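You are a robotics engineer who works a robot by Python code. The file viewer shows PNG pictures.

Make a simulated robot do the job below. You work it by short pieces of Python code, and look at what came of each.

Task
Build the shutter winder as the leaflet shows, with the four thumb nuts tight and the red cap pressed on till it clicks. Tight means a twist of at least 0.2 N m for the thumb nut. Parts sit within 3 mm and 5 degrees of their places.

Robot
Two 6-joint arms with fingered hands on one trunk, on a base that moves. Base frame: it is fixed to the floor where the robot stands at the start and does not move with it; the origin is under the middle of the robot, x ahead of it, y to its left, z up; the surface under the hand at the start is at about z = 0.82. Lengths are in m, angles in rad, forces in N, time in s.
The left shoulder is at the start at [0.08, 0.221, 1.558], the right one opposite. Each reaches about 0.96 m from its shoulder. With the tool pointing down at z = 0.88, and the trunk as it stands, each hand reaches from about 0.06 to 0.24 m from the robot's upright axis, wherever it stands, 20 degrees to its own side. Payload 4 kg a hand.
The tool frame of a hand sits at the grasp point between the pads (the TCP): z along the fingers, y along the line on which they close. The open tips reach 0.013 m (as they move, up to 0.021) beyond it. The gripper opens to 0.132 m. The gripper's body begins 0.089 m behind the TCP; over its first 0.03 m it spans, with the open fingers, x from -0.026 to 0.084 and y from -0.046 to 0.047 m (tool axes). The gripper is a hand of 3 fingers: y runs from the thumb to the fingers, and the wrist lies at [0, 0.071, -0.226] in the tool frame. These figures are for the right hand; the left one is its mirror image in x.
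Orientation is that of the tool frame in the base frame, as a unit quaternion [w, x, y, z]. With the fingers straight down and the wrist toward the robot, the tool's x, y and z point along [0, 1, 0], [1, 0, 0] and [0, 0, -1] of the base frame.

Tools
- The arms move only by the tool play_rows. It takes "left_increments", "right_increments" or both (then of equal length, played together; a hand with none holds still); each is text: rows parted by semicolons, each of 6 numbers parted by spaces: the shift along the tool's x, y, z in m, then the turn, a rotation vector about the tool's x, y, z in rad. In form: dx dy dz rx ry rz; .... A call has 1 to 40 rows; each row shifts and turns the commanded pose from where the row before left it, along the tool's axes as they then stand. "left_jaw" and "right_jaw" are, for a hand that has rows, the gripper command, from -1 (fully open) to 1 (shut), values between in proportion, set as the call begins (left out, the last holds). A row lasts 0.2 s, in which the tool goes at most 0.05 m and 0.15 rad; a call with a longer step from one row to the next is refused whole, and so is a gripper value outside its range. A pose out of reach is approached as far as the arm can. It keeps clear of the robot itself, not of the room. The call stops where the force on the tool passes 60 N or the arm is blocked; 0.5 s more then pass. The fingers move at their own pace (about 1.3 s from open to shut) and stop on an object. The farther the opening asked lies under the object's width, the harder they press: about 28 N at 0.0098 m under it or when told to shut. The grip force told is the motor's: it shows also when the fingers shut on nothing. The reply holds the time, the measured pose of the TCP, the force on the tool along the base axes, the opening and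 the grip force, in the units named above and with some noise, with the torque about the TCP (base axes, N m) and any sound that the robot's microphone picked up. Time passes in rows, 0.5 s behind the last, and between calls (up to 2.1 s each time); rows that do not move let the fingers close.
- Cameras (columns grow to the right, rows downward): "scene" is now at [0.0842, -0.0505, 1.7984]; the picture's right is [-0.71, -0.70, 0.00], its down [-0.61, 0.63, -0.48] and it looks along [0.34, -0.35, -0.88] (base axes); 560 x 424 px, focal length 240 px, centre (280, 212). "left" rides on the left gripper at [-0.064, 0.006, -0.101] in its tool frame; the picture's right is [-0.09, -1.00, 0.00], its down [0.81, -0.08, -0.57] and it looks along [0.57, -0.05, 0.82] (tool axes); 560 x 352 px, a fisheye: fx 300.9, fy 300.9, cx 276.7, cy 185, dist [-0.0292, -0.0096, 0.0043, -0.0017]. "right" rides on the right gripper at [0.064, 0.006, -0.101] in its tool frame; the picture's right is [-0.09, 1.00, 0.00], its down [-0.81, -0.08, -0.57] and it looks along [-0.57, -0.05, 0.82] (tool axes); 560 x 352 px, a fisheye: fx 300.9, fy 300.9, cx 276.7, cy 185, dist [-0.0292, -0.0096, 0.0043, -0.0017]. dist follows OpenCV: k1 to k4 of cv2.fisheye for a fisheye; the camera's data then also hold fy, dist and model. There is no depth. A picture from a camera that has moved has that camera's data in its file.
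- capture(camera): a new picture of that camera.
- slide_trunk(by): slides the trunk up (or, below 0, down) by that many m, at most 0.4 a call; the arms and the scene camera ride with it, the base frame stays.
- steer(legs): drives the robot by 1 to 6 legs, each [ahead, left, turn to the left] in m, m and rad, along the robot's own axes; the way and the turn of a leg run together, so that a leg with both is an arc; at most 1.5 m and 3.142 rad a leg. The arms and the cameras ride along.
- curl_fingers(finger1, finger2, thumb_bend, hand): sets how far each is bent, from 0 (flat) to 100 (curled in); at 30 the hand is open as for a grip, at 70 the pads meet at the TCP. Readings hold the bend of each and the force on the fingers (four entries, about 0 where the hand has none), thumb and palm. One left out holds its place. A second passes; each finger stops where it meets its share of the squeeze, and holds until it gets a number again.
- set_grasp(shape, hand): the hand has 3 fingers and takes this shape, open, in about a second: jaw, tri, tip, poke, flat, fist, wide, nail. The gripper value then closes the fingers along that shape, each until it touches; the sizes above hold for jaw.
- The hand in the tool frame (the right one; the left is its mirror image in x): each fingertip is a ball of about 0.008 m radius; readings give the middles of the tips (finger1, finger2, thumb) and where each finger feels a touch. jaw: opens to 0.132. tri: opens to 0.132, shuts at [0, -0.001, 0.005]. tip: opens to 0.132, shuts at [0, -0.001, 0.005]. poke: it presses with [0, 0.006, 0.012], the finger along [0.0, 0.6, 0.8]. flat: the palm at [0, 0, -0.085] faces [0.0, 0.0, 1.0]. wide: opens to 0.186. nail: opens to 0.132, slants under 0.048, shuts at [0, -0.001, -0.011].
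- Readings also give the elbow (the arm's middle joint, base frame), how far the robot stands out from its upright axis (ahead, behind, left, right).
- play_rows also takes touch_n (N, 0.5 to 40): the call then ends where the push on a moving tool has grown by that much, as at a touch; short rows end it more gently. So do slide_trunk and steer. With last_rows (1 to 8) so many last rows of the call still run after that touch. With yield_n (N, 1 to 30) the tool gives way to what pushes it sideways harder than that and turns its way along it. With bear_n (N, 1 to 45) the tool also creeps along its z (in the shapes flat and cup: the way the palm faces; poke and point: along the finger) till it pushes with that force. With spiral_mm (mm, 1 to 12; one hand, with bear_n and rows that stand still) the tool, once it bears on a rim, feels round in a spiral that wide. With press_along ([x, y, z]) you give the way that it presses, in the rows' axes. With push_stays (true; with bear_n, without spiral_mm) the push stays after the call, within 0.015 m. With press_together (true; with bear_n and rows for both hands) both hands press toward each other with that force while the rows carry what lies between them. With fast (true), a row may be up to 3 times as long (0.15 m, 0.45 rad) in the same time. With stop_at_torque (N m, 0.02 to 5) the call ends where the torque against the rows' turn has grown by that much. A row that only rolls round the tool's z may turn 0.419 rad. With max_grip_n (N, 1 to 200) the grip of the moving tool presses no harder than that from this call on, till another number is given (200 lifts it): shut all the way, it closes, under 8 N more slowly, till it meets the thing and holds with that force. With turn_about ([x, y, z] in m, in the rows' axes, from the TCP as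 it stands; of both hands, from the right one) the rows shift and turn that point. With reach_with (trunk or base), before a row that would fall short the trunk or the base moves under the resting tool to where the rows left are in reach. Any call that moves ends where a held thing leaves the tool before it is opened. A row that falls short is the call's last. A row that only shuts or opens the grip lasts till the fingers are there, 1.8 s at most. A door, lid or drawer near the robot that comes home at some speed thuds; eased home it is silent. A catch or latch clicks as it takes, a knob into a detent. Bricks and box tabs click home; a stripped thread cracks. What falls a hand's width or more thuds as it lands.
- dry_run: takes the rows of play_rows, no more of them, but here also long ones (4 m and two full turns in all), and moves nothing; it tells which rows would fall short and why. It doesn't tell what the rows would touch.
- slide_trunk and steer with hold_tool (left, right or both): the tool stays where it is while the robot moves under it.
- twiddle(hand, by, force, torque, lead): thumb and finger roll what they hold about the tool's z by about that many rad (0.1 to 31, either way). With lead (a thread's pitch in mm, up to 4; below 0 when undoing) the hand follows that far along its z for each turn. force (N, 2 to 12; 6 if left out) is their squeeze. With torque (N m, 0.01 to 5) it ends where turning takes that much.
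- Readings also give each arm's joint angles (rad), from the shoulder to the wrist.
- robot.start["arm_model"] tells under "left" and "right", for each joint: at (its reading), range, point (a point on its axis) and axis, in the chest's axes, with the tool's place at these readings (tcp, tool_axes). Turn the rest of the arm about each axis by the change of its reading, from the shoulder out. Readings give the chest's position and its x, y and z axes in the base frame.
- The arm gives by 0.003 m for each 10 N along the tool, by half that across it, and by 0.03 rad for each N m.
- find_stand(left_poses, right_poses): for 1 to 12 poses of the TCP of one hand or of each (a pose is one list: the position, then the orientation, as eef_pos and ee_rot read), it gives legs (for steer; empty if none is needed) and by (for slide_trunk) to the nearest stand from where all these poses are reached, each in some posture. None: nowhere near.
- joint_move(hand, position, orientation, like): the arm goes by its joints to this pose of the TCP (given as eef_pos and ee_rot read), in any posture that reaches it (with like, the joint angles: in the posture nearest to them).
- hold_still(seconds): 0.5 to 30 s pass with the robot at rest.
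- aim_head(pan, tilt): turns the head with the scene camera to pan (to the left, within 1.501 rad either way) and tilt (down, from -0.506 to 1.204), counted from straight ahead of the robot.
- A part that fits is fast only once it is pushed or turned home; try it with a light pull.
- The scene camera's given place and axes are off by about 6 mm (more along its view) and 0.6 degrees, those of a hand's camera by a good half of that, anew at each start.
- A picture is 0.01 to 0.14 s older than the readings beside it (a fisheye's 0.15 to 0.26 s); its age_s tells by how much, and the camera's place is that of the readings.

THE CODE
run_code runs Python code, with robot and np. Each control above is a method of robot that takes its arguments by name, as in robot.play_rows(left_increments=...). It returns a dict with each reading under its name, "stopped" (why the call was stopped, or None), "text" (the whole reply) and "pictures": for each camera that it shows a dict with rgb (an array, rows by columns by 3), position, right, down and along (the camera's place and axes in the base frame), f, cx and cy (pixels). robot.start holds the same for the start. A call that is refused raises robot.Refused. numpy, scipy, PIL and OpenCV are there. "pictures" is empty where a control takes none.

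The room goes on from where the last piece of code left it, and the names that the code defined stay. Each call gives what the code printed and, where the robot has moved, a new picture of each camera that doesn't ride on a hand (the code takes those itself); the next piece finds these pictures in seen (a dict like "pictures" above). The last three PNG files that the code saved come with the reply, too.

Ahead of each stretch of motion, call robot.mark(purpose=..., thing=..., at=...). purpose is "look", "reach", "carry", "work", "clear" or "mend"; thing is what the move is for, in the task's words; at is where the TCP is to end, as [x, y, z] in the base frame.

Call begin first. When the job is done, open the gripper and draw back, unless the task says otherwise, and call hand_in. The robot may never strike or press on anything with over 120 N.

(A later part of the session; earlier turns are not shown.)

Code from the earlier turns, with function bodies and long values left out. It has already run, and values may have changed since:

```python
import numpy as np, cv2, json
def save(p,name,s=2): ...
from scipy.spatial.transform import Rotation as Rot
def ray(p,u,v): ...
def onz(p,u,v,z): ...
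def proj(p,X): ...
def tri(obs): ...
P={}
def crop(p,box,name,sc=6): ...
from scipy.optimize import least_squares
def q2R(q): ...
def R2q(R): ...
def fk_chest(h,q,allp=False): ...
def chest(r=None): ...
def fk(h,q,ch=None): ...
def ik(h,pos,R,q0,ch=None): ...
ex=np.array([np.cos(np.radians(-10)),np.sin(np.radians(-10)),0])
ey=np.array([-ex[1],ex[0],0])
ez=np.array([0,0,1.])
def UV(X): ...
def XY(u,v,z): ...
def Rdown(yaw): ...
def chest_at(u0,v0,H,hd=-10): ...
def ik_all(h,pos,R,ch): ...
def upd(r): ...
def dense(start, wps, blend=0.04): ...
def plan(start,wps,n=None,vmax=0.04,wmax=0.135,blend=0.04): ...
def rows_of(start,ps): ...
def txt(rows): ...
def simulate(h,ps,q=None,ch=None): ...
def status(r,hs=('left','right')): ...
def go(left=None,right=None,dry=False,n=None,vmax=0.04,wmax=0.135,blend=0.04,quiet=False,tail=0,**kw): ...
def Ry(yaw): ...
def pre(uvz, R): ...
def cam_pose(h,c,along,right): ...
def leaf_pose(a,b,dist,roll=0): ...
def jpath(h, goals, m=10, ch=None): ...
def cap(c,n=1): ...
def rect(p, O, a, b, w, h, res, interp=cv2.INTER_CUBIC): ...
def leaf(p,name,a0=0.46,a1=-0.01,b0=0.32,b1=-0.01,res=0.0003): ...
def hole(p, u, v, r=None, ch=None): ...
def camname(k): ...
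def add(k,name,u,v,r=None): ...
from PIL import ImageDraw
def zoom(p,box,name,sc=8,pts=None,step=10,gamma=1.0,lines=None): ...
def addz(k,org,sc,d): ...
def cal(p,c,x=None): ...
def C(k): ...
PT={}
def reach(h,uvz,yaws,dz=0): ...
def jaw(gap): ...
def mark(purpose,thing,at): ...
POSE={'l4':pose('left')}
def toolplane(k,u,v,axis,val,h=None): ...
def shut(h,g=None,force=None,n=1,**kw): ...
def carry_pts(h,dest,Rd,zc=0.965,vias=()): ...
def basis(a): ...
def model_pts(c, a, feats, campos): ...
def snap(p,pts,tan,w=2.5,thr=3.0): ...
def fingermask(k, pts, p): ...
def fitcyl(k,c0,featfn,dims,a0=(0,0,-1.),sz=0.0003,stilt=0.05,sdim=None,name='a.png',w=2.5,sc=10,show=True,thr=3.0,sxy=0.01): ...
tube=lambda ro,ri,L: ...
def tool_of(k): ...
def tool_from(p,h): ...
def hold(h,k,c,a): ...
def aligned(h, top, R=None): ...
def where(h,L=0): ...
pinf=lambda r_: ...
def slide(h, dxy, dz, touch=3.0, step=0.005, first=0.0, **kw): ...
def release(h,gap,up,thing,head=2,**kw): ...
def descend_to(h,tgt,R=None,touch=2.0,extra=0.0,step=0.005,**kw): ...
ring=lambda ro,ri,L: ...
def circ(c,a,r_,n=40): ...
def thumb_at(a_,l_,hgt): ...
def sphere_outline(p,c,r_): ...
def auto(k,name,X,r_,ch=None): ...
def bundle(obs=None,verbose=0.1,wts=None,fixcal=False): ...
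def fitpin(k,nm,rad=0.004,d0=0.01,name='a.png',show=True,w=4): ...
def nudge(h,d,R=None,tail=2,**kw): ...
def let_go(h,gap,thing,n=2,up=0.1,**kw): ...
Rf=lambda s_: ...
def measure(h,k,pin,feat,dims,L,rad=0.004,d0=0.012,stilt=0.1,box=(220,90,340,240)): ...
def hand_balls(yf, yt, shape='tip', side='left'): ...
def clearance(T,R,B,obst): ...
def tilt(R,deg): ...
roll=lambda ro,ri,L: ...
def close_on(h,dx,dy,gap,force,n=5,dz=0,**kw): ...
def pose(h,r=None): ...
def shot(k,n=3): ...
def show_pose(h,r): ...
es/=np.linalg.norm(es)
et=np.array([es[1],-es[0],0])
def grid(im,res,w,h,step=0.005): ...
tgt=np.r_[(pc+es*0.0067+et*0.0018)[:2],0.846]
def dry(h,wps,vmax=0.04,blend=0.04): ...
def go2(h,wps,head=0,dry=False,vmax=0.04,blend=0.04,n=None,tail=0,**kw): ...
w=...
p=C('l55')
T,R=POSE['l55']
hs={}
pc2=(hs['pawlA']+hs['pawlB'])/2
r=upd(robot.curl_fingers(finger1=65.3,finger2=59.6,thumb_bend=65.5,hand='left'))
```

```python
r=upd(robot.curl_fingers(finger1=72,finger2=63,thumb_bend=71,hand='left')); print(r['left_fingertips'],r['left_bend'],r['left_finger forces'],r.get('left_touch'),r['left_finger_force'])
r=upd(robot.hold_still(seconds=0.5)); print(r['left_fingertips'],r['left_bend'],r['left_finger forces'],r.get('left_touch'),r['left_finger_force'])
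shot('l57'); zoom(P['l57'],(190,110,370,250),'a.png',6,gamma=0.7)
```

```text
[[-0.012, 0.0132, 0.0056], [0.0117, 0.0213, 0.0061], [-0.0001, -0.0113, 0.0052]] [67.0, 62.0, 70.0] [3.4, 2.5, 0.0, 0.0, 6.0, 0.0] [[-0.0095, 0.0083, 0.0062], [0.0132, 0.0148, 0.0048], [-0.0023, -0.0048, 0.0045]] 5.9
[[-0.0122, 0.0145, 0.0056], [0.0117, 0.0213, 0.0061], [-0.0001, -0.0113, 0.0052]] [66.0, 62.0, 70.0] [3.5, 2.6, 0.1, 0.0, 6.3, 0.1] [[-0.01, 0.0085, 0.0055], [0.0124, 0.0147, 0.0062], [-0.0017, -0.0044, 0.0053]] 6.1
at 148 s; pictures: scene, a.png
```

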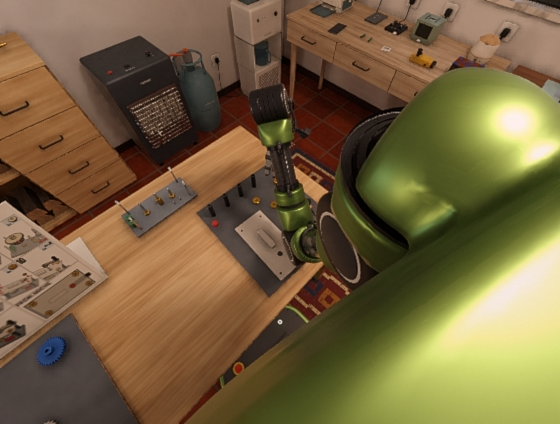

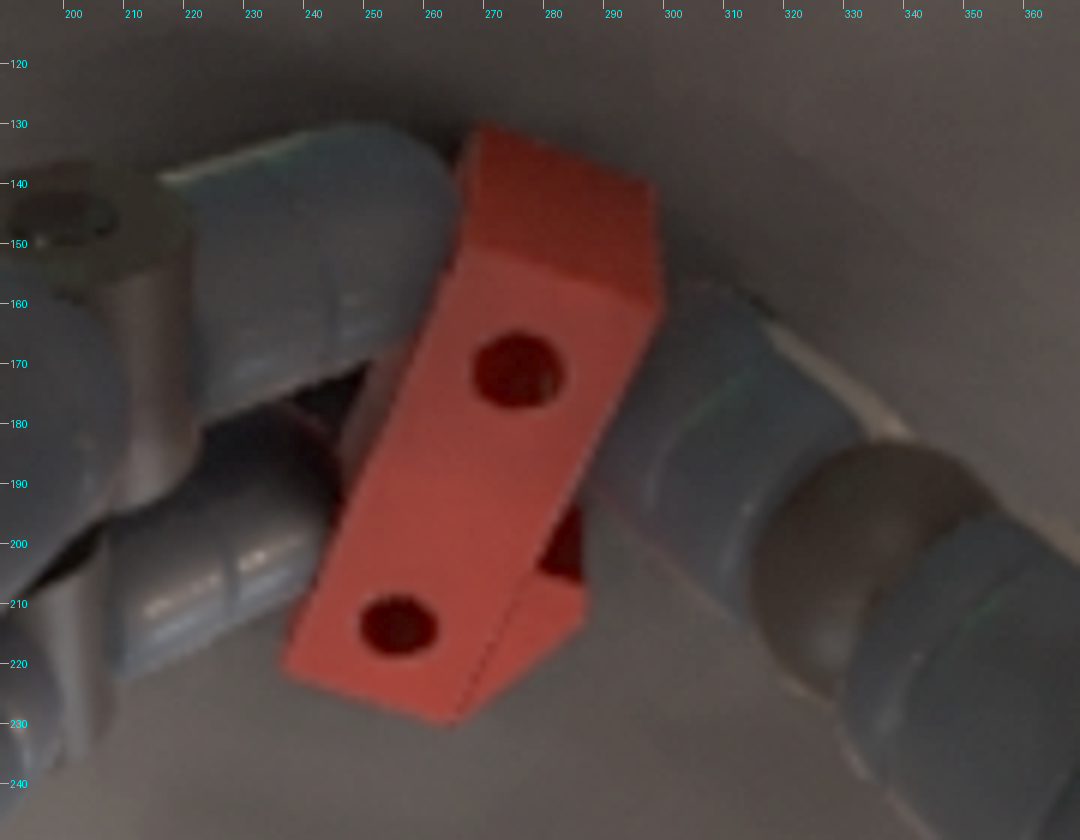

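```python
def seg(a,b,n=8,m=0.12):
    a=np.array(a,float);b=np.array(b,float); t=np.linspace(m,1-m,n)[:,None]; return a+(b-a)*t,np.tile((b-a)/np.linalg.norm(b-a),(n,1))
def cir(c,r_,n=20,a0=0,a1=2*np.pi):
    t=np.linspace(a0,a1,n,endpoint=False); return np.array(c)+r_*np.stack([np.cos(t),np.sin(t),0*t],1),np.stack([-np.sin(t),np.cos(t),0*t],1)
def cat(L): return np.concatenate([l[0] for l in L]),np.concatenate([l[1] for l in L])
def fitmodel(k,c0,R0,M,sz=0.0005,stilt=0.1,w=3,name='a.png',sc=8,thr=3.0,show=True,mask=True):
    p=C(k); x=np.zeros(6); X,Tn=M
    un=lambda x:(c0+x[:3],Rot.from_rotvec(x[3:]).as_matrix()@R0)
    for it in range(6):
        c,R=un(x); pts=c+X@R.T; E,nr,ok=snap(p,pts,Tn@R.T,w if it<3 else 1.25,thr)
        if mask: ok&=~fingermask(k,pts,p)
        def f(x):
            c,R=un(x); return np.r_[(((proj(p,c+X@R.T)-E)*nr).sum(1)/0.4)[ok],x[:2]/0.01,x[2]/sz*3,x[3:5]/stilt*3,x[5]/0.3]
        def rho(z):
            n_=ok.sum(); out=np.stack([z.copy(),np.ones_like(z),np.zeros_like(z)]); t=1+z[:n_]
            out[0,:n_]=np.log(t); out[1,:n_]=1/t; out[2,:n_]=-1/t**2; return out
        s_=least_squares(f,x,loss=rho,x_scale=np.r_[[1e-3]*3,[1e-2]*3]); x=s_.x
    c,R=un(x); uv=proj(p,c+X@R.T)
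    if show:
        lo=np.maximum(uv.min(0)-12,0); hi=np.minimum(uv.max(0)+12,[560,352]); x0,y0=np.round(lo).astype(int); im=zoom(p,(x0,y0,*hi),None,sc,gamma=0.7); d=ImageDraw.Draw(im)
        for q,o in zip(uv,ok):
            X_,Y=(q-[x0,y0]+0.5)*sc; d.ellipse([X_-1.5,Y-1.5,X_+1.5,Y+1.5],fill=(0,255,0) if o else (0,0,255))
        im.save(name)
    print('fit',UV(c),'heading %.1f'%np.degrees(np.arctan2(R[:,0]@ey,R[:,0]@ex)),'up',np.round(UV(R[:,2])[:2],3),'n',ok.sum(),'res',np.round(np.median(np.abs(s_.fun[:ok.sum()]))*0.4,2))
    return c,R
# pawl frame: x toward the tooth, y toward hole B, z up, origin top centre
LP=0.0195; a_,b_=0.007,0.02
MP=cat([seg((-a_,-b_,0),(-a_,b_,0),14),seg((a_,-0.002,0),(a_,b_,0)),seg((-a_,b_,0),(a_,b_,0)),seg((-a_,-b_,0),(a_,-b_,0)),cir((0,0.012,0),0.0031),cir((0,-0.012,0),0.0031),seg((-a_,b_,-LP),(a_,b_,-LP)),seg((a_,b_,0),(a_,b_,-LP)),seg((-a_,b_,0),(-a_,b_,-LP))])
def pawl_from_holes(k,z,A,B):
    p=C(k); a=onz(p,*hole(P[k],*A,11),z); b=onz(p,*hole(P[k],*B,12),z); y=(b-a)/np.linalg.norm(b-a); return (a+b)/2,np.stack([np.cross(y,ez),y,ez],1)
c,Rp=fitmodel('l56',*pawl_from_holes('l56',0.8464,(255.7,213),(281,172)),MP,stilt=0.001,sz=0.003,name='b.png')
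c,Rp=fitmodel('l57',*pawl_from_holes('l57',c[2],(256,213.7),(276,171)),MP)
HP={}
def holdm(h,k,c,Rp):
    T,R=POSE[k]; HP[h]=(R.T@(c-T),R.T@Rp); print('in hand',HP[h][0],np.round(np.degrees(Rot.from_matrix(HP[h][1]@np.diag([1,-1,-1])).as_rotvec()),1))
def alignedm(h,c,Rp):
    R=Rp@HP[h][1].T; return np.array(c)-R@HP[h][0],R
def wherem(h):
    T,R=pose(h); return T+R@HP[h][0],R@HP[h][1]
holdm('left','l57',c,Rp)
qy=PT['qL_b']-PT['qR_b']; qy[2]=0; qy/=np.linalg.norm(qy); RQ=np.stack([np.cross(qy,ez),qy,ez],1); qc=(PT['qL_b']+PT['qR_b'])/2; ZP=0.8313
OB={n_:(PT[n_+'_b'],r_,ZP,PT[n_+'_t'][2]) for n_,r_ in dict(sNL=.003,sFL=.003,sNR=.003,sFR=.003,pL=.004,pM=.004,pR=.004).items()}
OB.update(wL=(PT['pL_b'],.01,ZP,ZP+.01),wR=(PT['pR_b'],.01,ZP,ZP+.01),bush=(PT['pM_b'],.009,ZP,ZP+.034))
for hb in (0.022,0.012,0.006,0):
    Tg,Rg=alignedm('left',np.r_[qc[:2],ZP+hb+LP],RQ); print(hb,clearance(Tg,Rg,hand_balls(0.0215,0.0115),OB),clearance(Tg,Rg,hand_balls(0.026,0.016),OB))
```

```text
fit [ 0.392  -0.0288  0.846 ] heading 71.7 up [-0.  0.] n 102 res 0.4
fit [ 0.3923 -0.0293  0.8459] heading 78.1 up [-0.021 -0.021] n 80 res 0.26
in hand [ 0.0064  0.0053 -0.0002] [  0.4   1.9 -74. ]
0.022 (np.float64(0.004739668432177062), 'pR') (np.float64(0.0035192882943133243), 'pR')
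0.012 (np.float64(0.002012211153234574), 'pR') (np.float64(0.0020373613986717568), 'pR')
0.006 (np.float64(0.0014014229230004394), 'pR') (np.float64(0.0018730457032074127), 'pR')
0 (np.float64(0.0013837388810770037), 'pR') (np.float64(0.0018730457032074127), 'pR')
at 148 s; pictures: b.png, a.png
```

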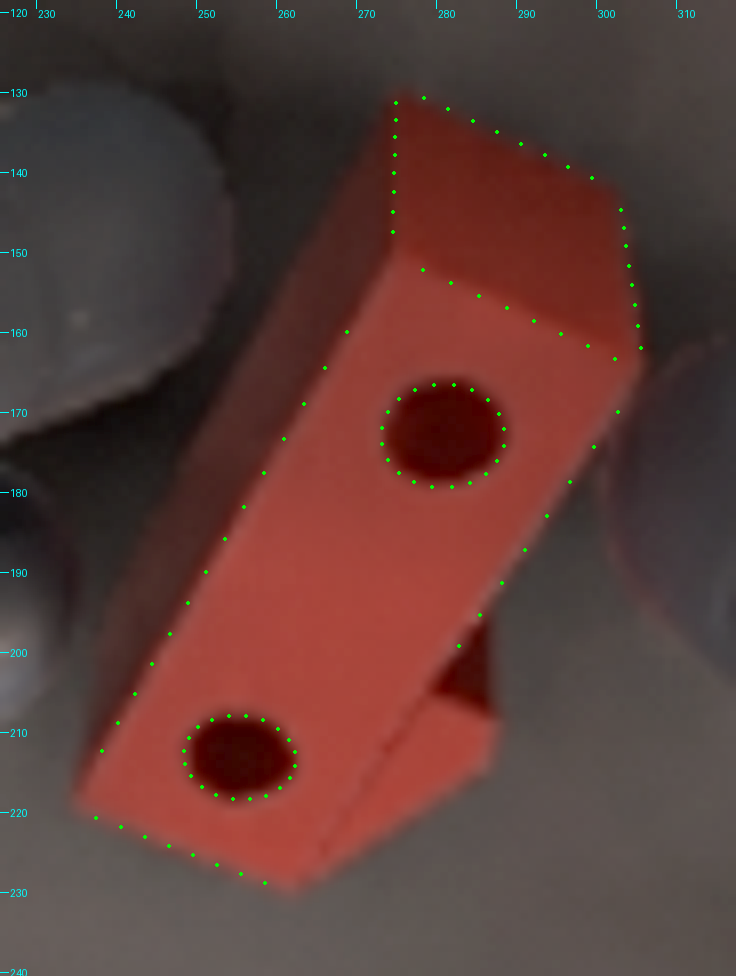

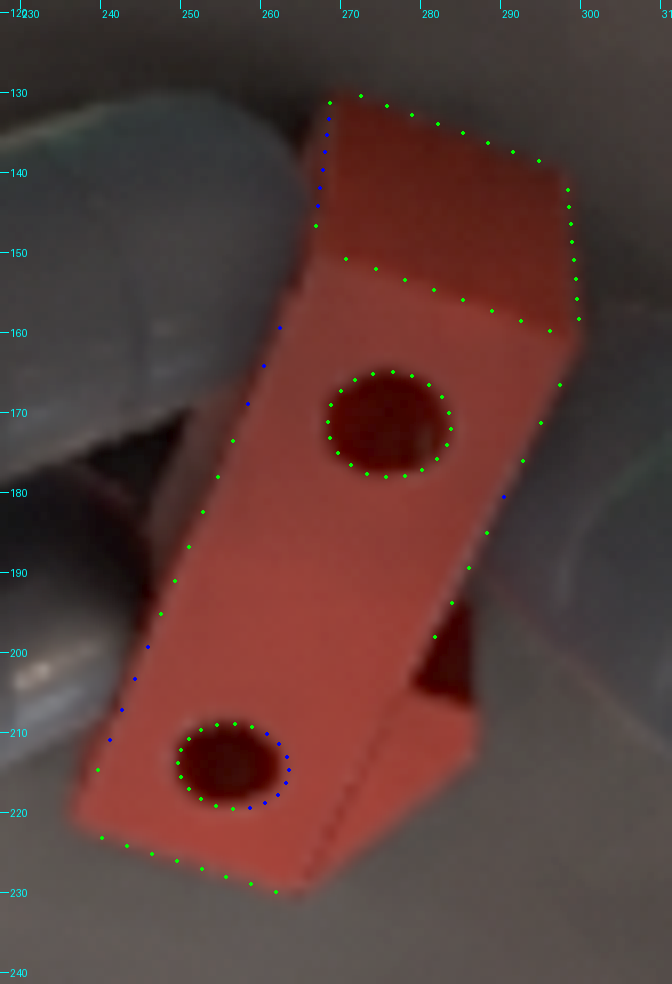

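```python
mark('carry','red pawl',np.r_[qc[:2],0.857])
Tg,Rg=alignedm('left',np.r_[qc[:2],0.8475+0.009+LP],RQ); T,R=pose('left')
w=[(T+[0,0,0.02],R),(XY(0.398,-0.018,0.868),R),(XY(0.425,-0.04,0.87),Ry(-90)),(XY(0.445,-0.095,0.873),Ry(-96)),(XY(0.62,-0.30,0.90),Ry(-130)),(XY(0.74,-0.52,0.912),Rg),(Tg+XY(-0.004,0,0.03),Rg),(Tg,Rg)]
r=go2('left',w,blend=0.02,vmax=0.03,tail=3); print(r['left_finger forces'],r.get('left_touch'))
shot('l58'); c,Rp=fitmodel('l58',*wherem('left'),MP,w=4); holdm('left','l58',c,Rp)
zoom(P['l58'],(190,70,370,250),'b.png',6,gamma=0.8,pts=[(*proj(C('l58'),PT[n_])[0],n_) for n_ in PT if n_[-2:] in('_b','_t')])
```

```text
t 153.6 stopped None
left uvz [ 0.7968 -0.572   0.8727] yaw -165.2 tilt [-0.028  0.016] F [0.4, -0.1, -0.6] T [0.02, -0.02, -0.04] gap 0.0119 gf 5.5
  err mm [ 0.1 -0.2 -3.1] maxerr 0.0000 minmargin 0.07(end 0.63) elbow zmin 0.926 qend [-0.62  0.77  0.    1.03 -0.54 -1.38 -2.27]
[3.6, 2.3, 0.0, 0.1, 5.9, 0.1] [[-0.0097, 0.0086, 0.0042], [0.0129, 0.0154, 0.0046], [-0.0021, -0.0043, 0.0048]]
fit [ 0.7928 -0.5796  0.8728] heading -1.6 up [-0.016  0.002] n 78 res 0.27
in hand [ 0.0063  0.0058 -0.0001] [  0.8   2.9 -73.6]
at 154 s; pictures: scene, a.png, b.png
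```

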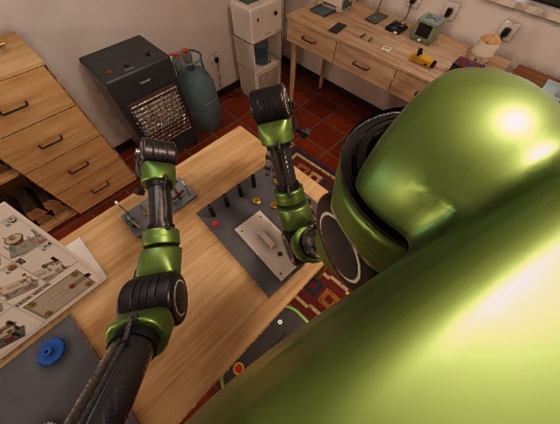

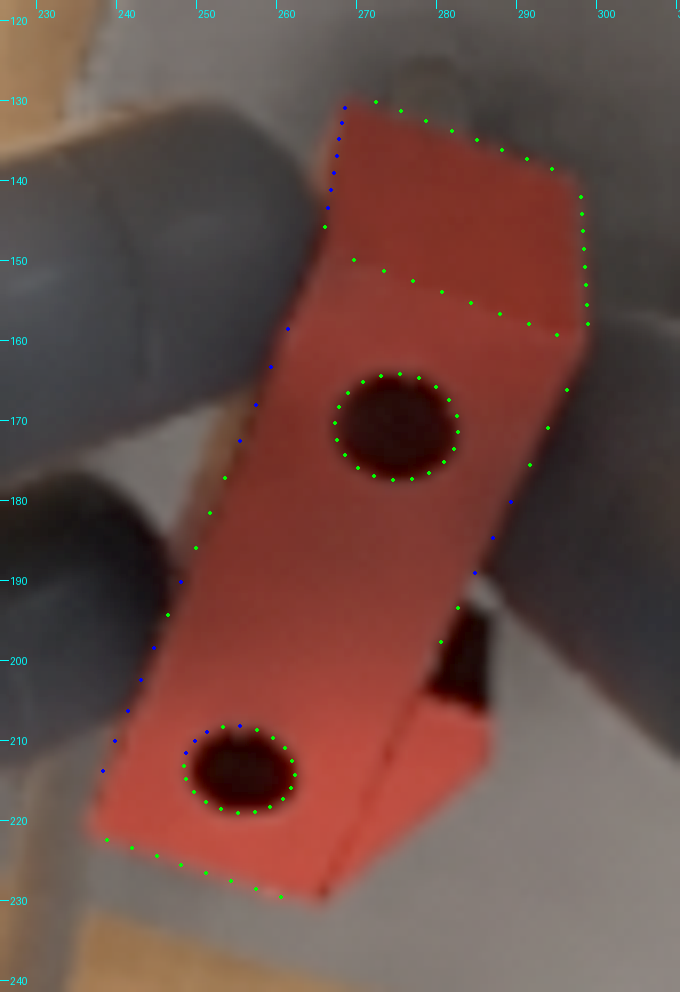

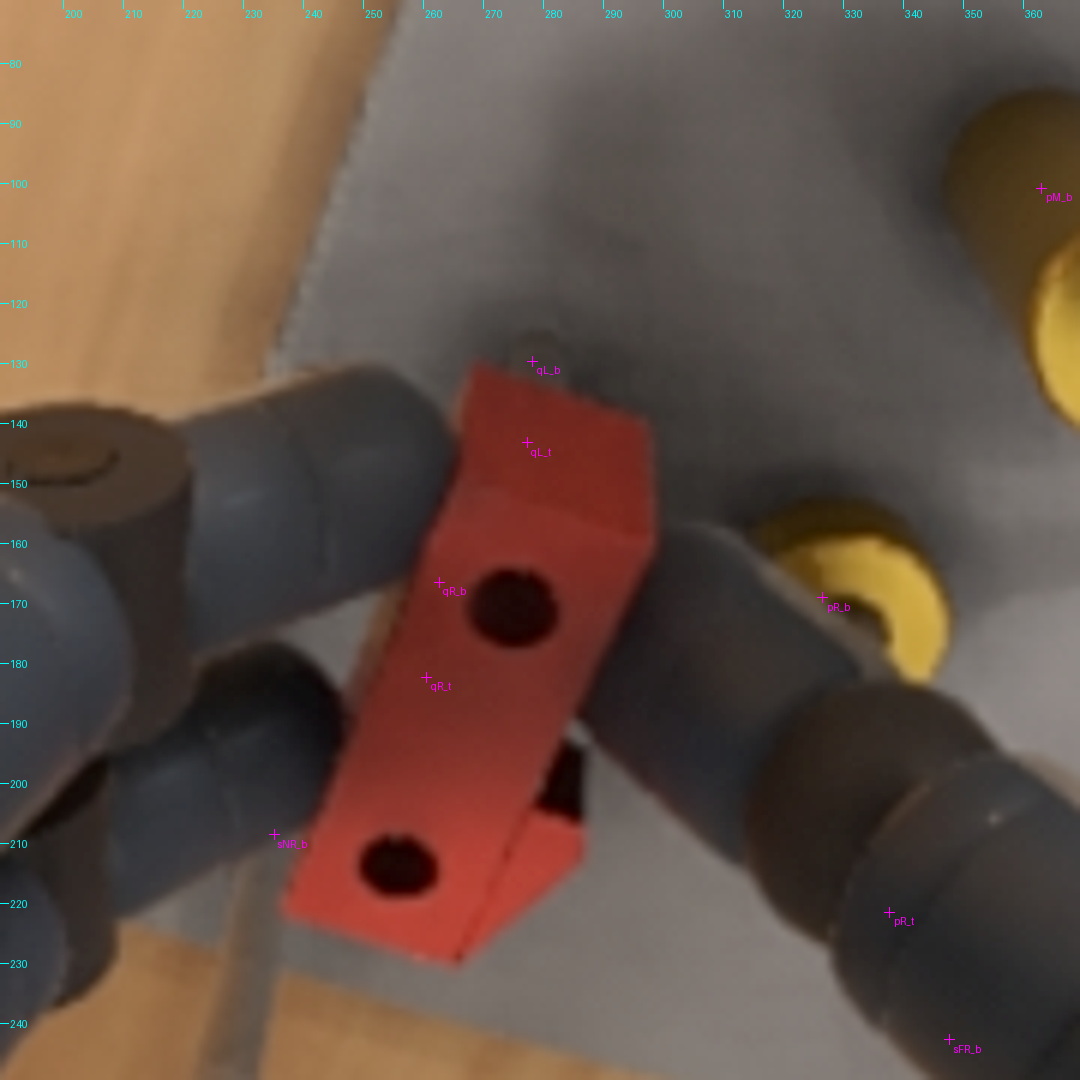

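```python
r=slide('left',XY(0.0009,0.0004,0),0.018,touch=3.5,step=0.003,first=0.001); print(r['left_finger forces'])
shot('l59'); c,Rp=fitmodel('l59',*wherem('left'),MP,w=4,show=False); holdm('left','l59',c,Rp)
zoom(P['l59'],(190,70,370,250),'b.png',6,gamma=0.8,pts=[(*proj(C('l59'),PT[n_])[0],n_) for n_ in PT if n_[-2:] in('_b','_t')])
```

```text
t 155.7 stopped None
left uvz [ 0.7987 -0.5718  0.854 ] yaw -165.4 tilt [-0.027  0.017] F [-1.1, -0.3, 1.2] T [-0.03, -0.02, 0.01] gap 0.0119 gf 6.6
moved [  1.8885   0.2315 -18.7   ]
[4.0, 3.5, 0.0, 0.0, 5.4, 0.0]
fit [ 0.7948 -0.5796  0.854 ] heading -0.2 up [-0.014  0.014] n 76 res 0.24
in hand [ 0.0065  0.0058 -0.0001] [  0.1   3.2 -75. ]
at 156 s; pictures: scene, b.png
```

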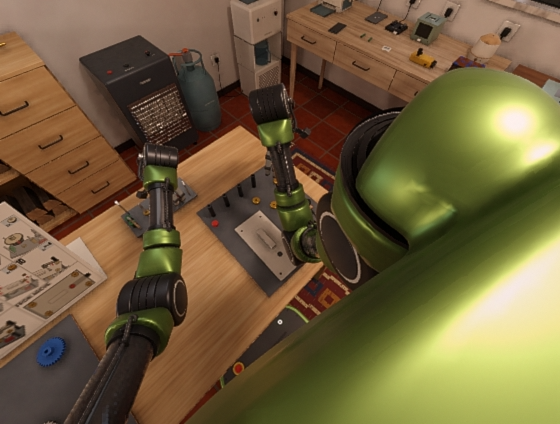

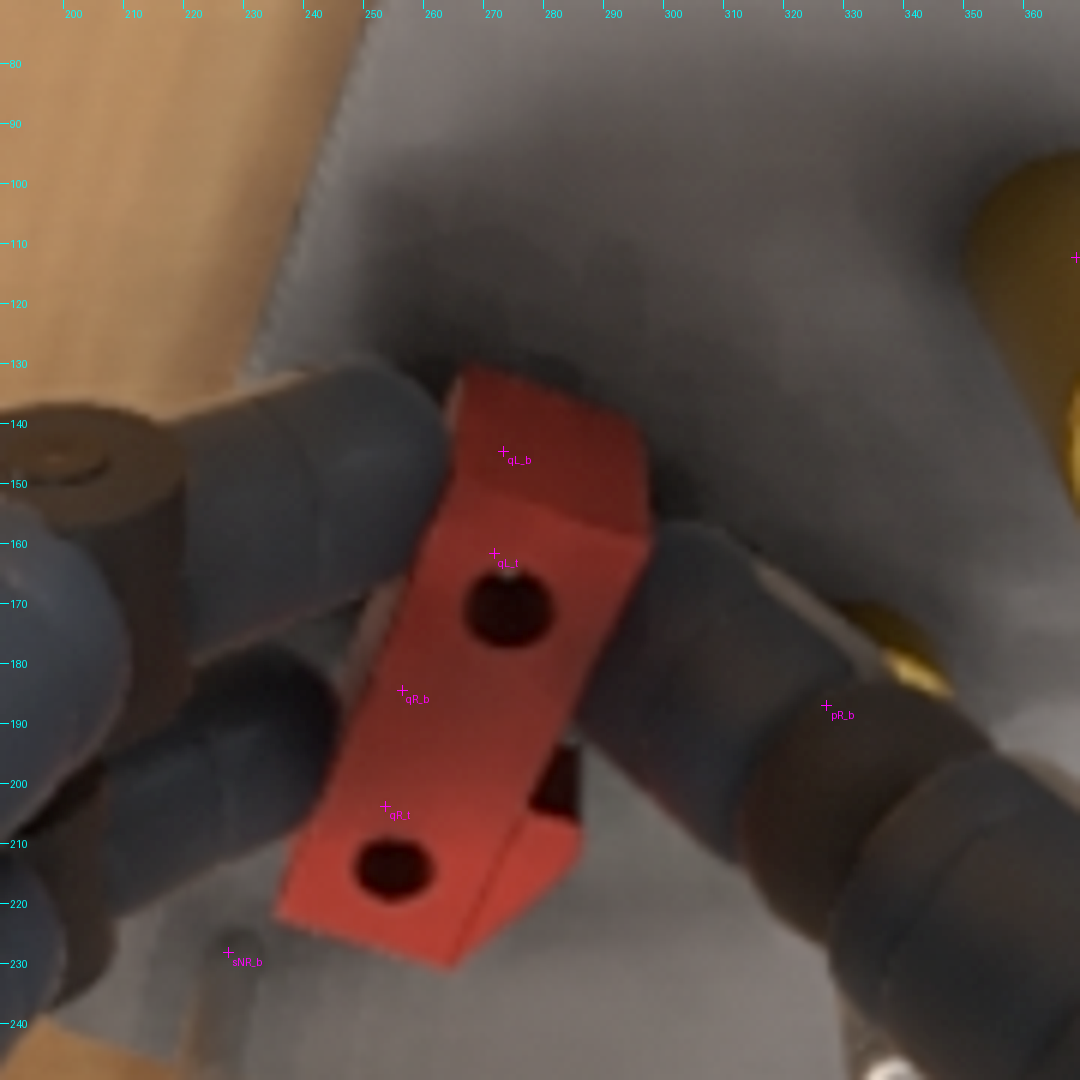

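```python
T,R=pose('left'); mark('clear','red pawl',T+[0,0,0.08])
r=upd(robot.curl_fingers(finger1=62,finger2=57.5,thumb_bend=66,hand='left')); print(r['left_fingertips'],r['left_finger forces'])
shot('l60'); c,Rp=fitmodel('l60',c-[0,0,0.003],Rp,MP,w=4,sz=0.005,stilt=0.01,name='a.png')
zoom(P['l34'],(0,0,240,220),'b.png',6,gamma=0.7)
zoom(P['l48'],(240,165,340,350),'c.png',7,gamma=0.7)
```

```text
[[-0.011, 0.0217, 0.0059], [0.0116, 0.0289, 0.0046], [-0.0002, -0.0154, 0.0046]] [0.0, 0.0, 0.0, 0.1, 0.1, 0.1]
fit [ 0.794  -0.5794  0.8497] heading -2.5 up [-0.014  0.016] n 93 res 0.25
at 157 s; pictures: scene, a.png, b.png, c.png
```

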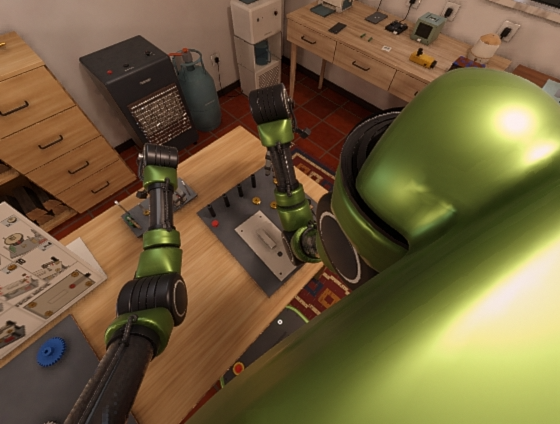

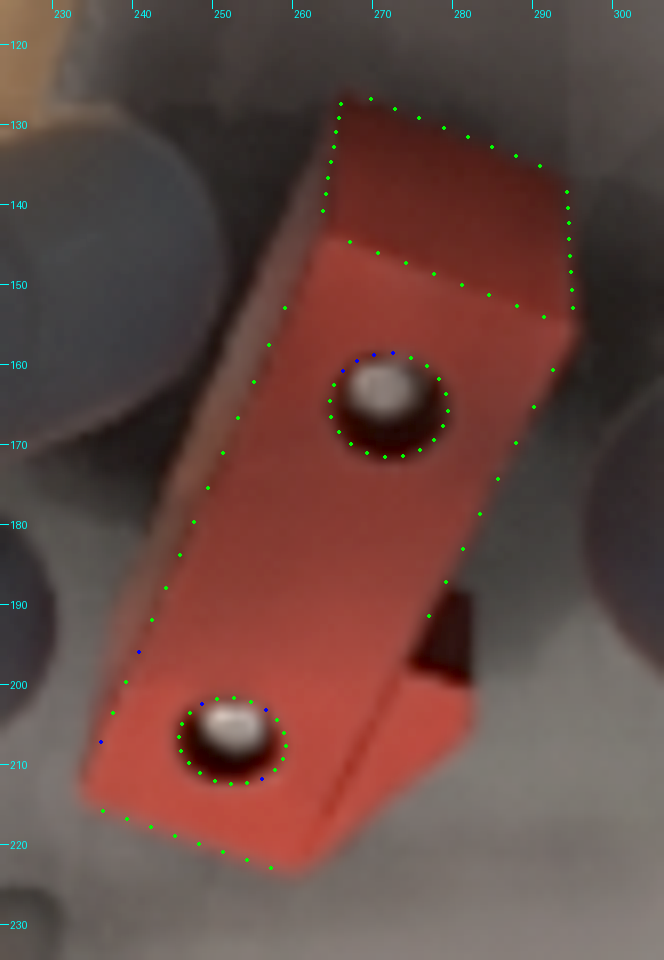

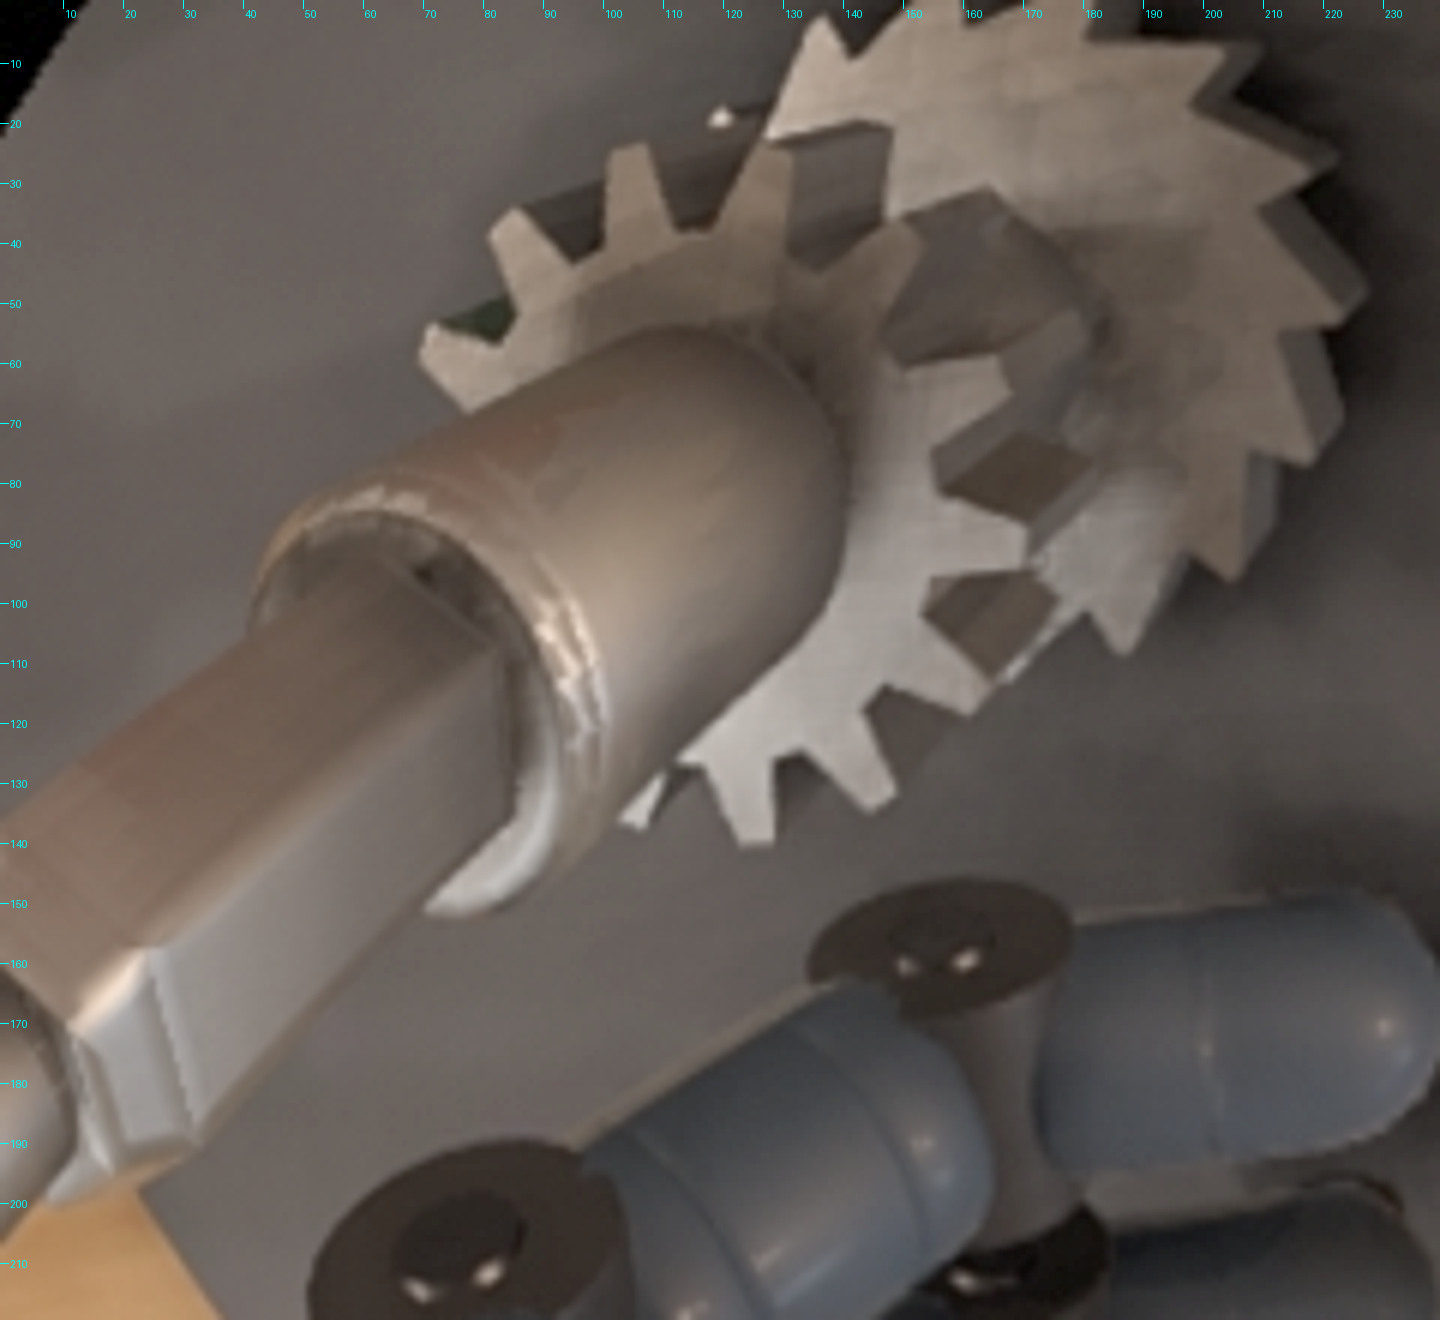

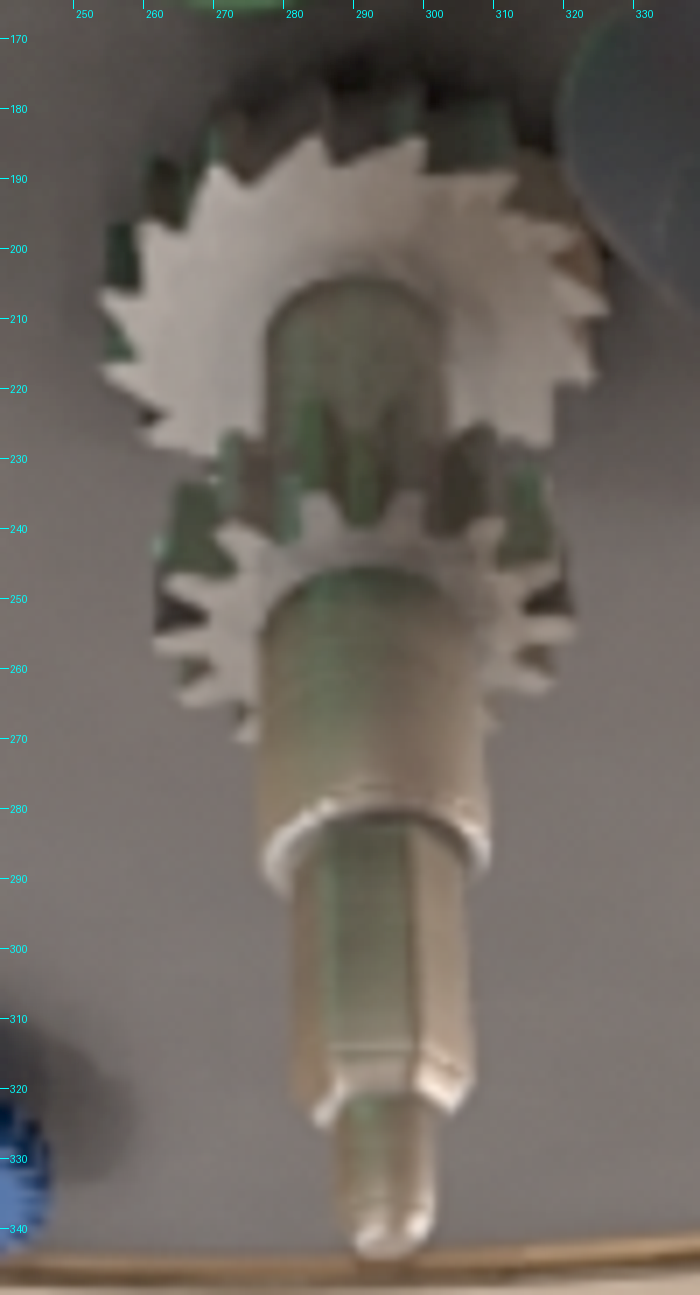

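```python
sh=XY(0.4890,-0.0275,0.92)
# collar and shank outlines
for k in ('l48','l34'):
    if k=='l48': c1,_,d1=fitcyl(k,np.r_[sh[:2],0.89],lambda r_,L:[('near',L,r_),('side',0.003,L-0.001,r_)],[0.008,0.02],sz=0.003,stilt=0.0001,sdim=[0.001,0.00001],name='a.png',w=4,thr=1.5)
p48,p34,p49=C('l48'),C('l34'),C('l49')
print('tip',tri([(p48,293.8,341.5),(C('left0'),340+688/8-.5,15+575/8-.5)]))
def on_axis(p,u,v,axy,r_=0):
    # height where the ray passes the near side of a cylinder about the vertical axis
    d=ray(p,u,v); o=p['position']; D=np.linalg.norm(axy[:2]-o[:2])-r_; return o[2]+d[2]*D/np.linalg.norm(d[:2])
X,_=tri([(p48,293.8,341.5),(C('left0'),340+688/8-.5,15+575/8-.5)]); print(UV(X))
for nme,(u,v),r_ in [('ratchet top',(290,204),0.007),('pinion top',(291.5,245.5),0.008),('collar top',(293,279),0.008),('hex top',(292.5,314.5),0.005),('ratchet tooth top',(300,184.5),0.021),('ratchet tooth bottom',(299,174.5),0.021),('pinion tooth bottom',(296,222),0.016)]:
    print(nme,round(on_axis(p48,u,v,X,r_),4))
for k,nm in (('l48','b.png'),('l34','c.png')):
    grid(rect(C(k),np.r_[X[:2],0.8355]+ey*0.028+ex*0.028,-ey,-ex,0.056,0.056,0.00006),0.00006,0.056,0.056,0.007).save(nm)
```

```text
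fit top [ 0.4889 -0.0275  0.8901] axis [0. 0.] dims [ 8.15 20.  ] n 39 rms 0.22
tip (array([ 0.4759, -0.1123,  0.9206]), [array([0.4, 0. ]), array([ 0.1, -0.3])])
[ 0.4882 -0.028   0.9206]
ratchet top 0.8359
pinion top 0.8706
collar top 0.892
hex top 0.9094
ratchet tooth top 0.8363
ratchet tooth bottom 0.826
pinion tooth bottom 0.8618
at 157 s; pictures: a.png, b.png, c.png
```

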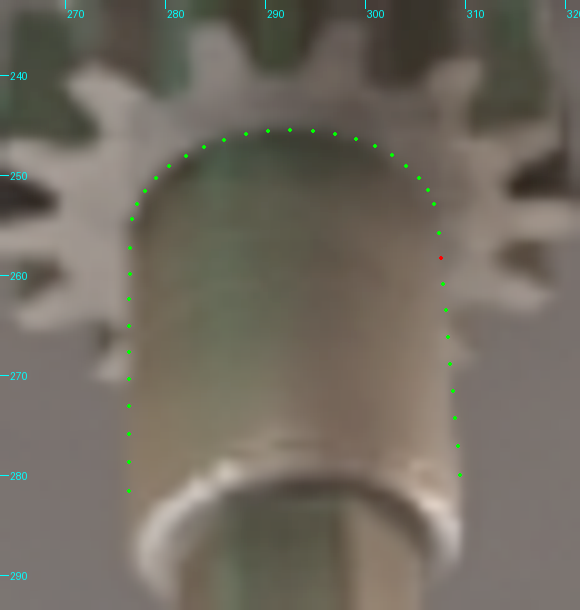

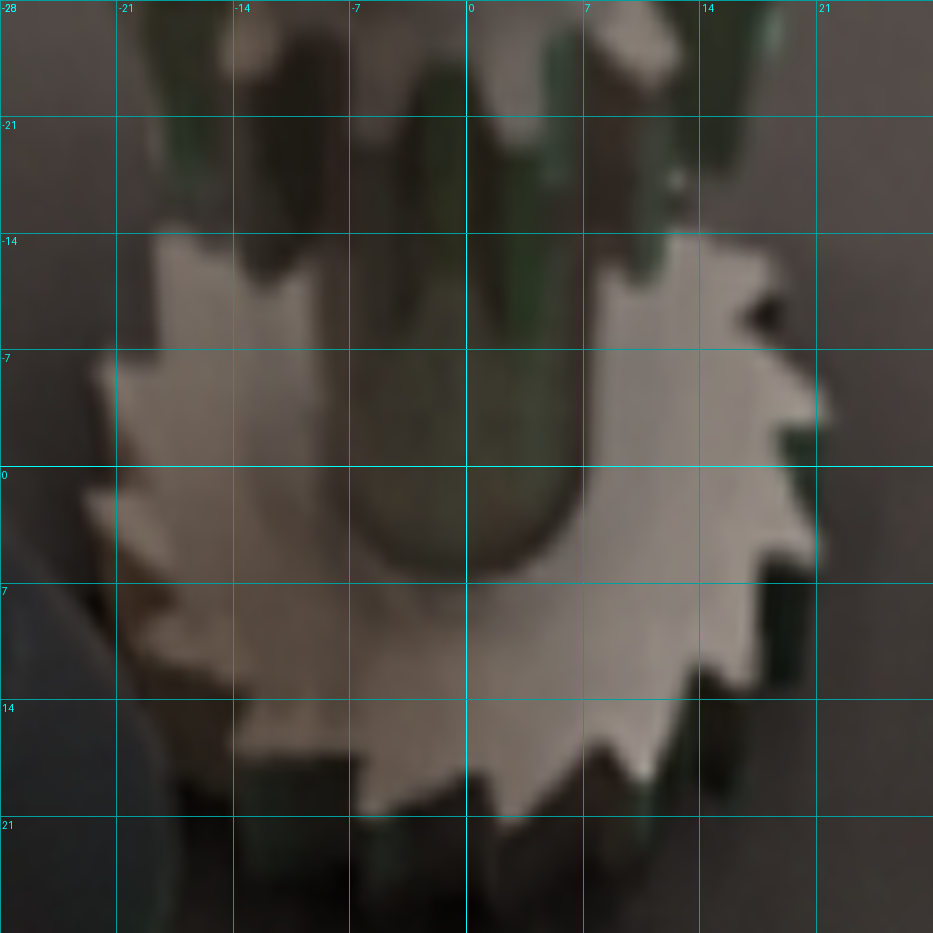

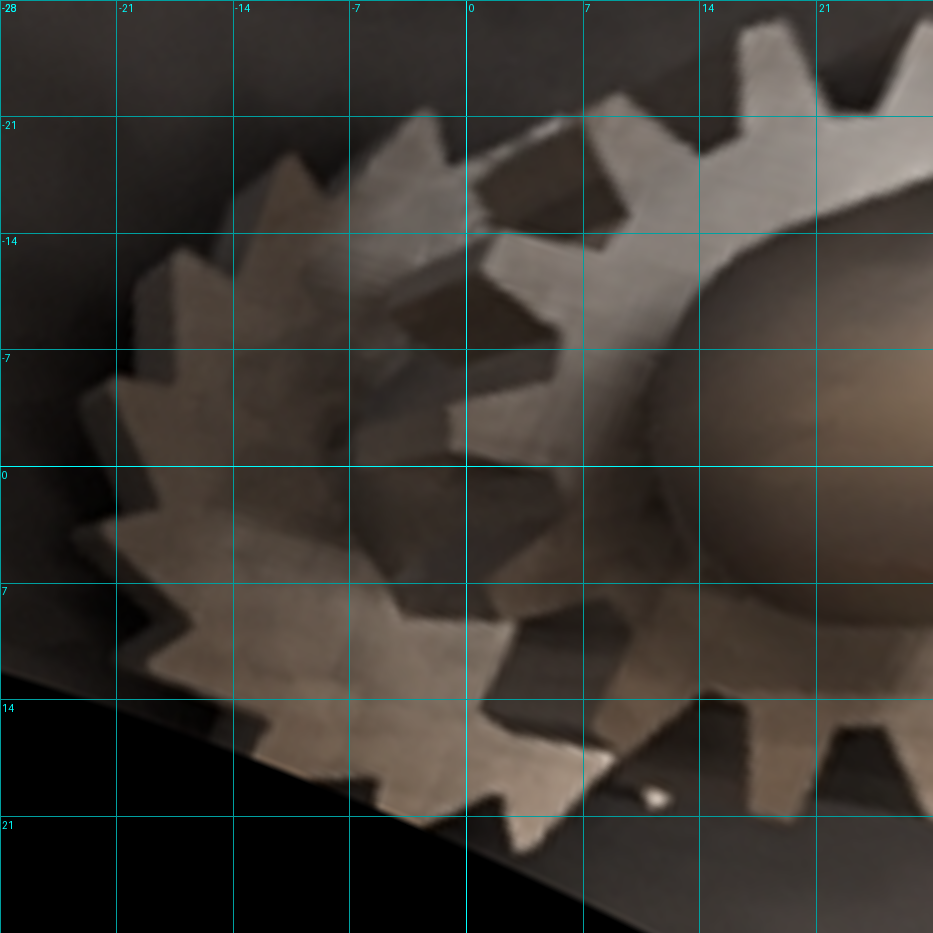

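```python
PT['shaft']=XY(0.4885,-0.0278,0.9206)
T,R=pose('left')
r=go2('left',[(T+[0,0,0.05],R),(T+XY(-0.03,0.01,0.07),R)],blend=0.015,vmax=0.03)
shot('l61'); save(P['l61'],'a.png')
R=Ry(-103); tgt=np.r_[PT['shaft'][:2],0.8895]-R[:,1]*0.003
mark('reach','ratchet shaft',tgt)
w=[(XY(0.66,-0.30,0.935),Ry(-130)),(XY(0.53,-0.06,0.943),Ry(-108)),(np.r_[tgt[:2],0.942],Ry(-106)),(np.r_[tgt[:2],0.915],R),(tgt,R)]
r=go2('left',w,blend=0.02,tail=3,left_jaw=jaw(0.034)); print(r['left_shape'],r['left_fingertips'])
shot('l62'); save(P['l62'],'b.png')
```

```text
t 158.4 stopped None
left uvz [ 0.7685 -0.5616  0.9246] yaw -165.4 tilt [-0.027  0.017] F [0.1, -0.1, -0.2] T [0.02, 0.0, -0.02] gap 0.0238 gf 0.0
  err mm [-0.9 -0.7 -0.4] maxerr 0.0000 minmargin 0.46(end 0.46) elbow zmin 1.044 qend [-0.64  0.7   0.    1.29 -0.53 -1.55 -2.37]
t 162.9 stopped None
left uvz [ 0.4876 -0.0267  0.8889] yaw -103.1 tilt [ 0.004 -0.   ] F [-1.4, 0.1, -0.2] T [0.02, 0.01, 0.02] gap 0.0351 gf 0.0
  err mm [-1.5 -1.8 -0.6] maxerr 0.0000 minmargin 0.05(end 0.18) elbow zmin 0.927 qend [ 0.5  -0.13  0.    2.39 -0.52 -1.73 -2.52]
tip [[-0.0118, 0.025, 0.005], [0.0122, 0.0254, 0.0047], [0.0003, -0.0265, 0.0036]]
at 163 s; pictures: scene, a.png, b.png
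```

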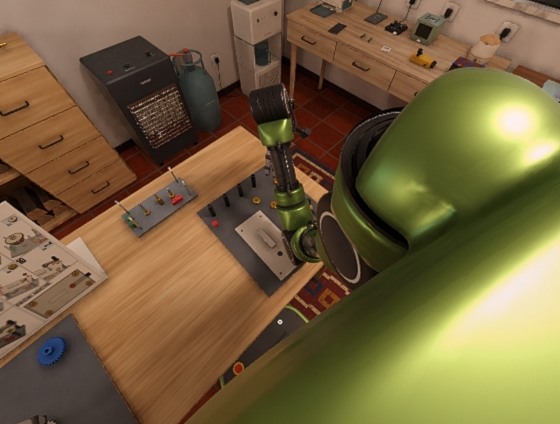

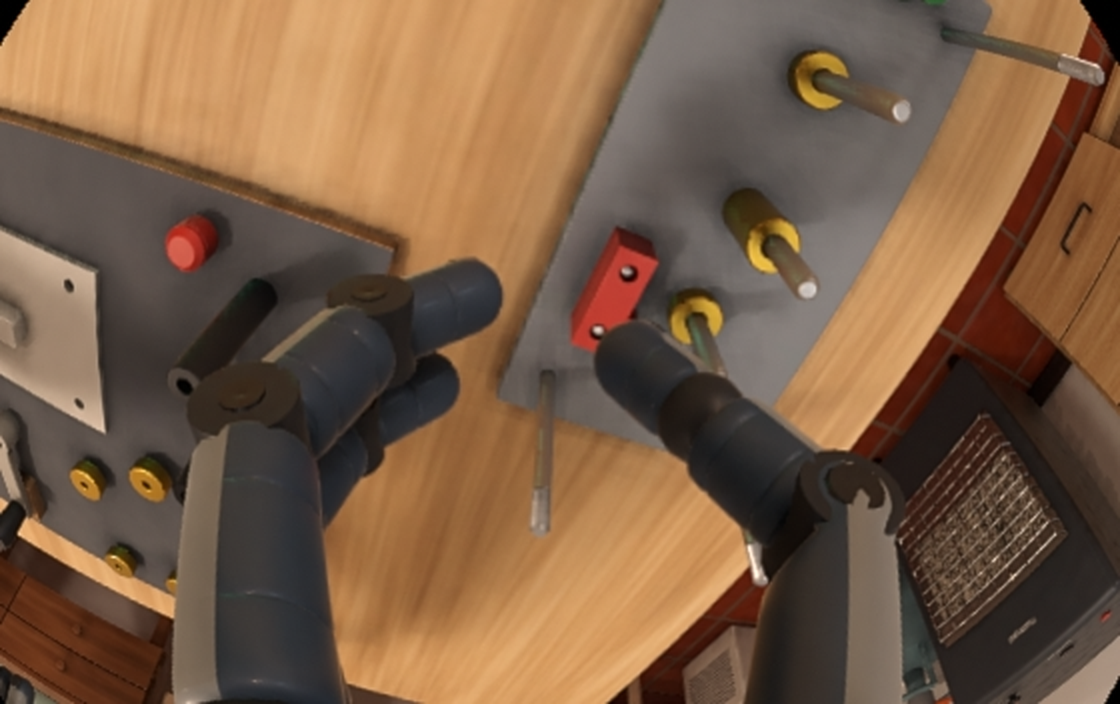

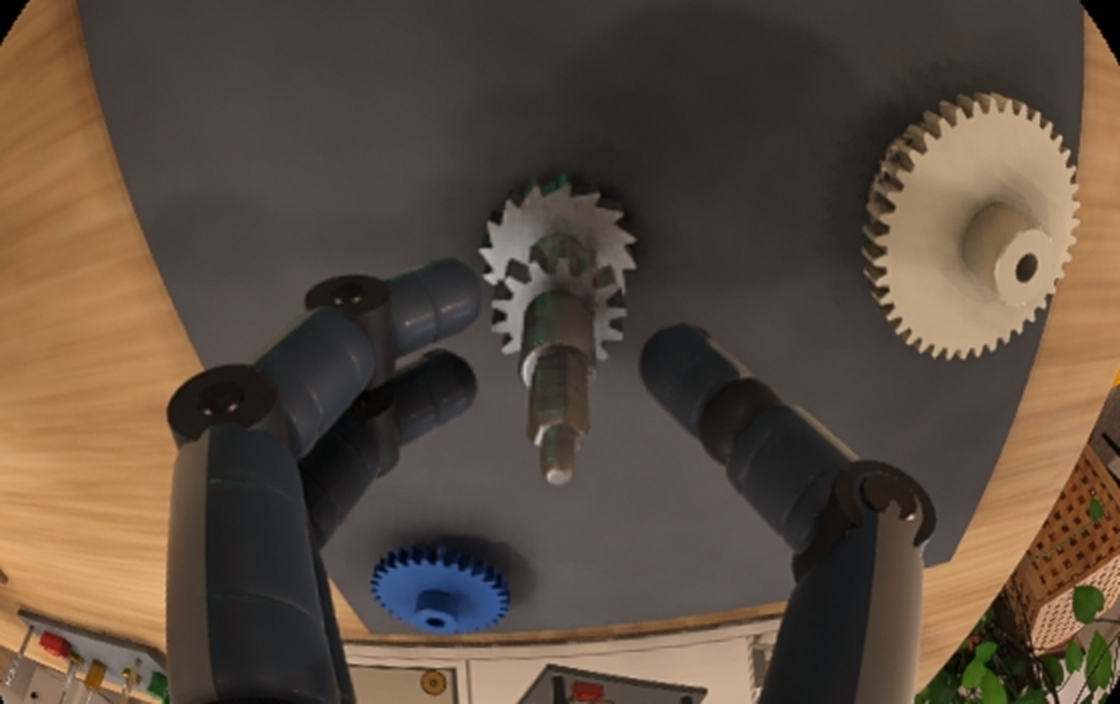

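```python
def pol(r_,deg,z): return np.array([r_*np.cos(np.radians(deg)),r_*np.sin(np.radians(deg)),z])
def shaft_model(view):   # origin collar top, axes of the table frame as it stood; view = heading toward the camera
    L=[]; zr=-0.056
    for k in range(16):
        a=7.2+22.5*k; dlt=(a+9-view+180)%360-180
        if abs(dlt)<105:
            L.append(seg(pol(0.0222,a,zr),pol(0.0185,a+20,zr),4,0.2)); L.append(seg(pol(0.0185,a-2.5,zr),pol(0.0222,a,zr),2,0.35))
    v=np.radians(view)
    L.append(cir((0,0,-0.0216),0.0081,10,v-1.1,v+1.2)); L.append(cir((0,0,zr),0.0075,6,v-0.6,v+0.7))
    for sg in (1,-1):
        L.append(seg(pol(0.003,view+sg*87,0.021),pol(0.003,view+sg*87,0.027),5,0.05))
    L.append(cir((0,0,0.028),0.0024,8,v+np.pi-1.2,v+np.pi+1.4))
    return cat(L)
RT=np.stack([ex,ey,ez],1); MS=shaft_model(167)
c,Rs=fitmodel('l62',np.r_[PT['shaft'][:2],0.892],RT,MS,sz=0.002,stilt=0.001,w=3,sc=6,name='a.png',mask=False)
T,R=POSE['l62']; e_=R.T@(c-T); print(e_)
```

```text
fit [ 0.4875 -0.0273  0.8922] heading -0.1 up [-0. -0.] n 85 res 0.36
[-0.      0.0006 -0.0033]
at 163 s; pictures: a.png
```

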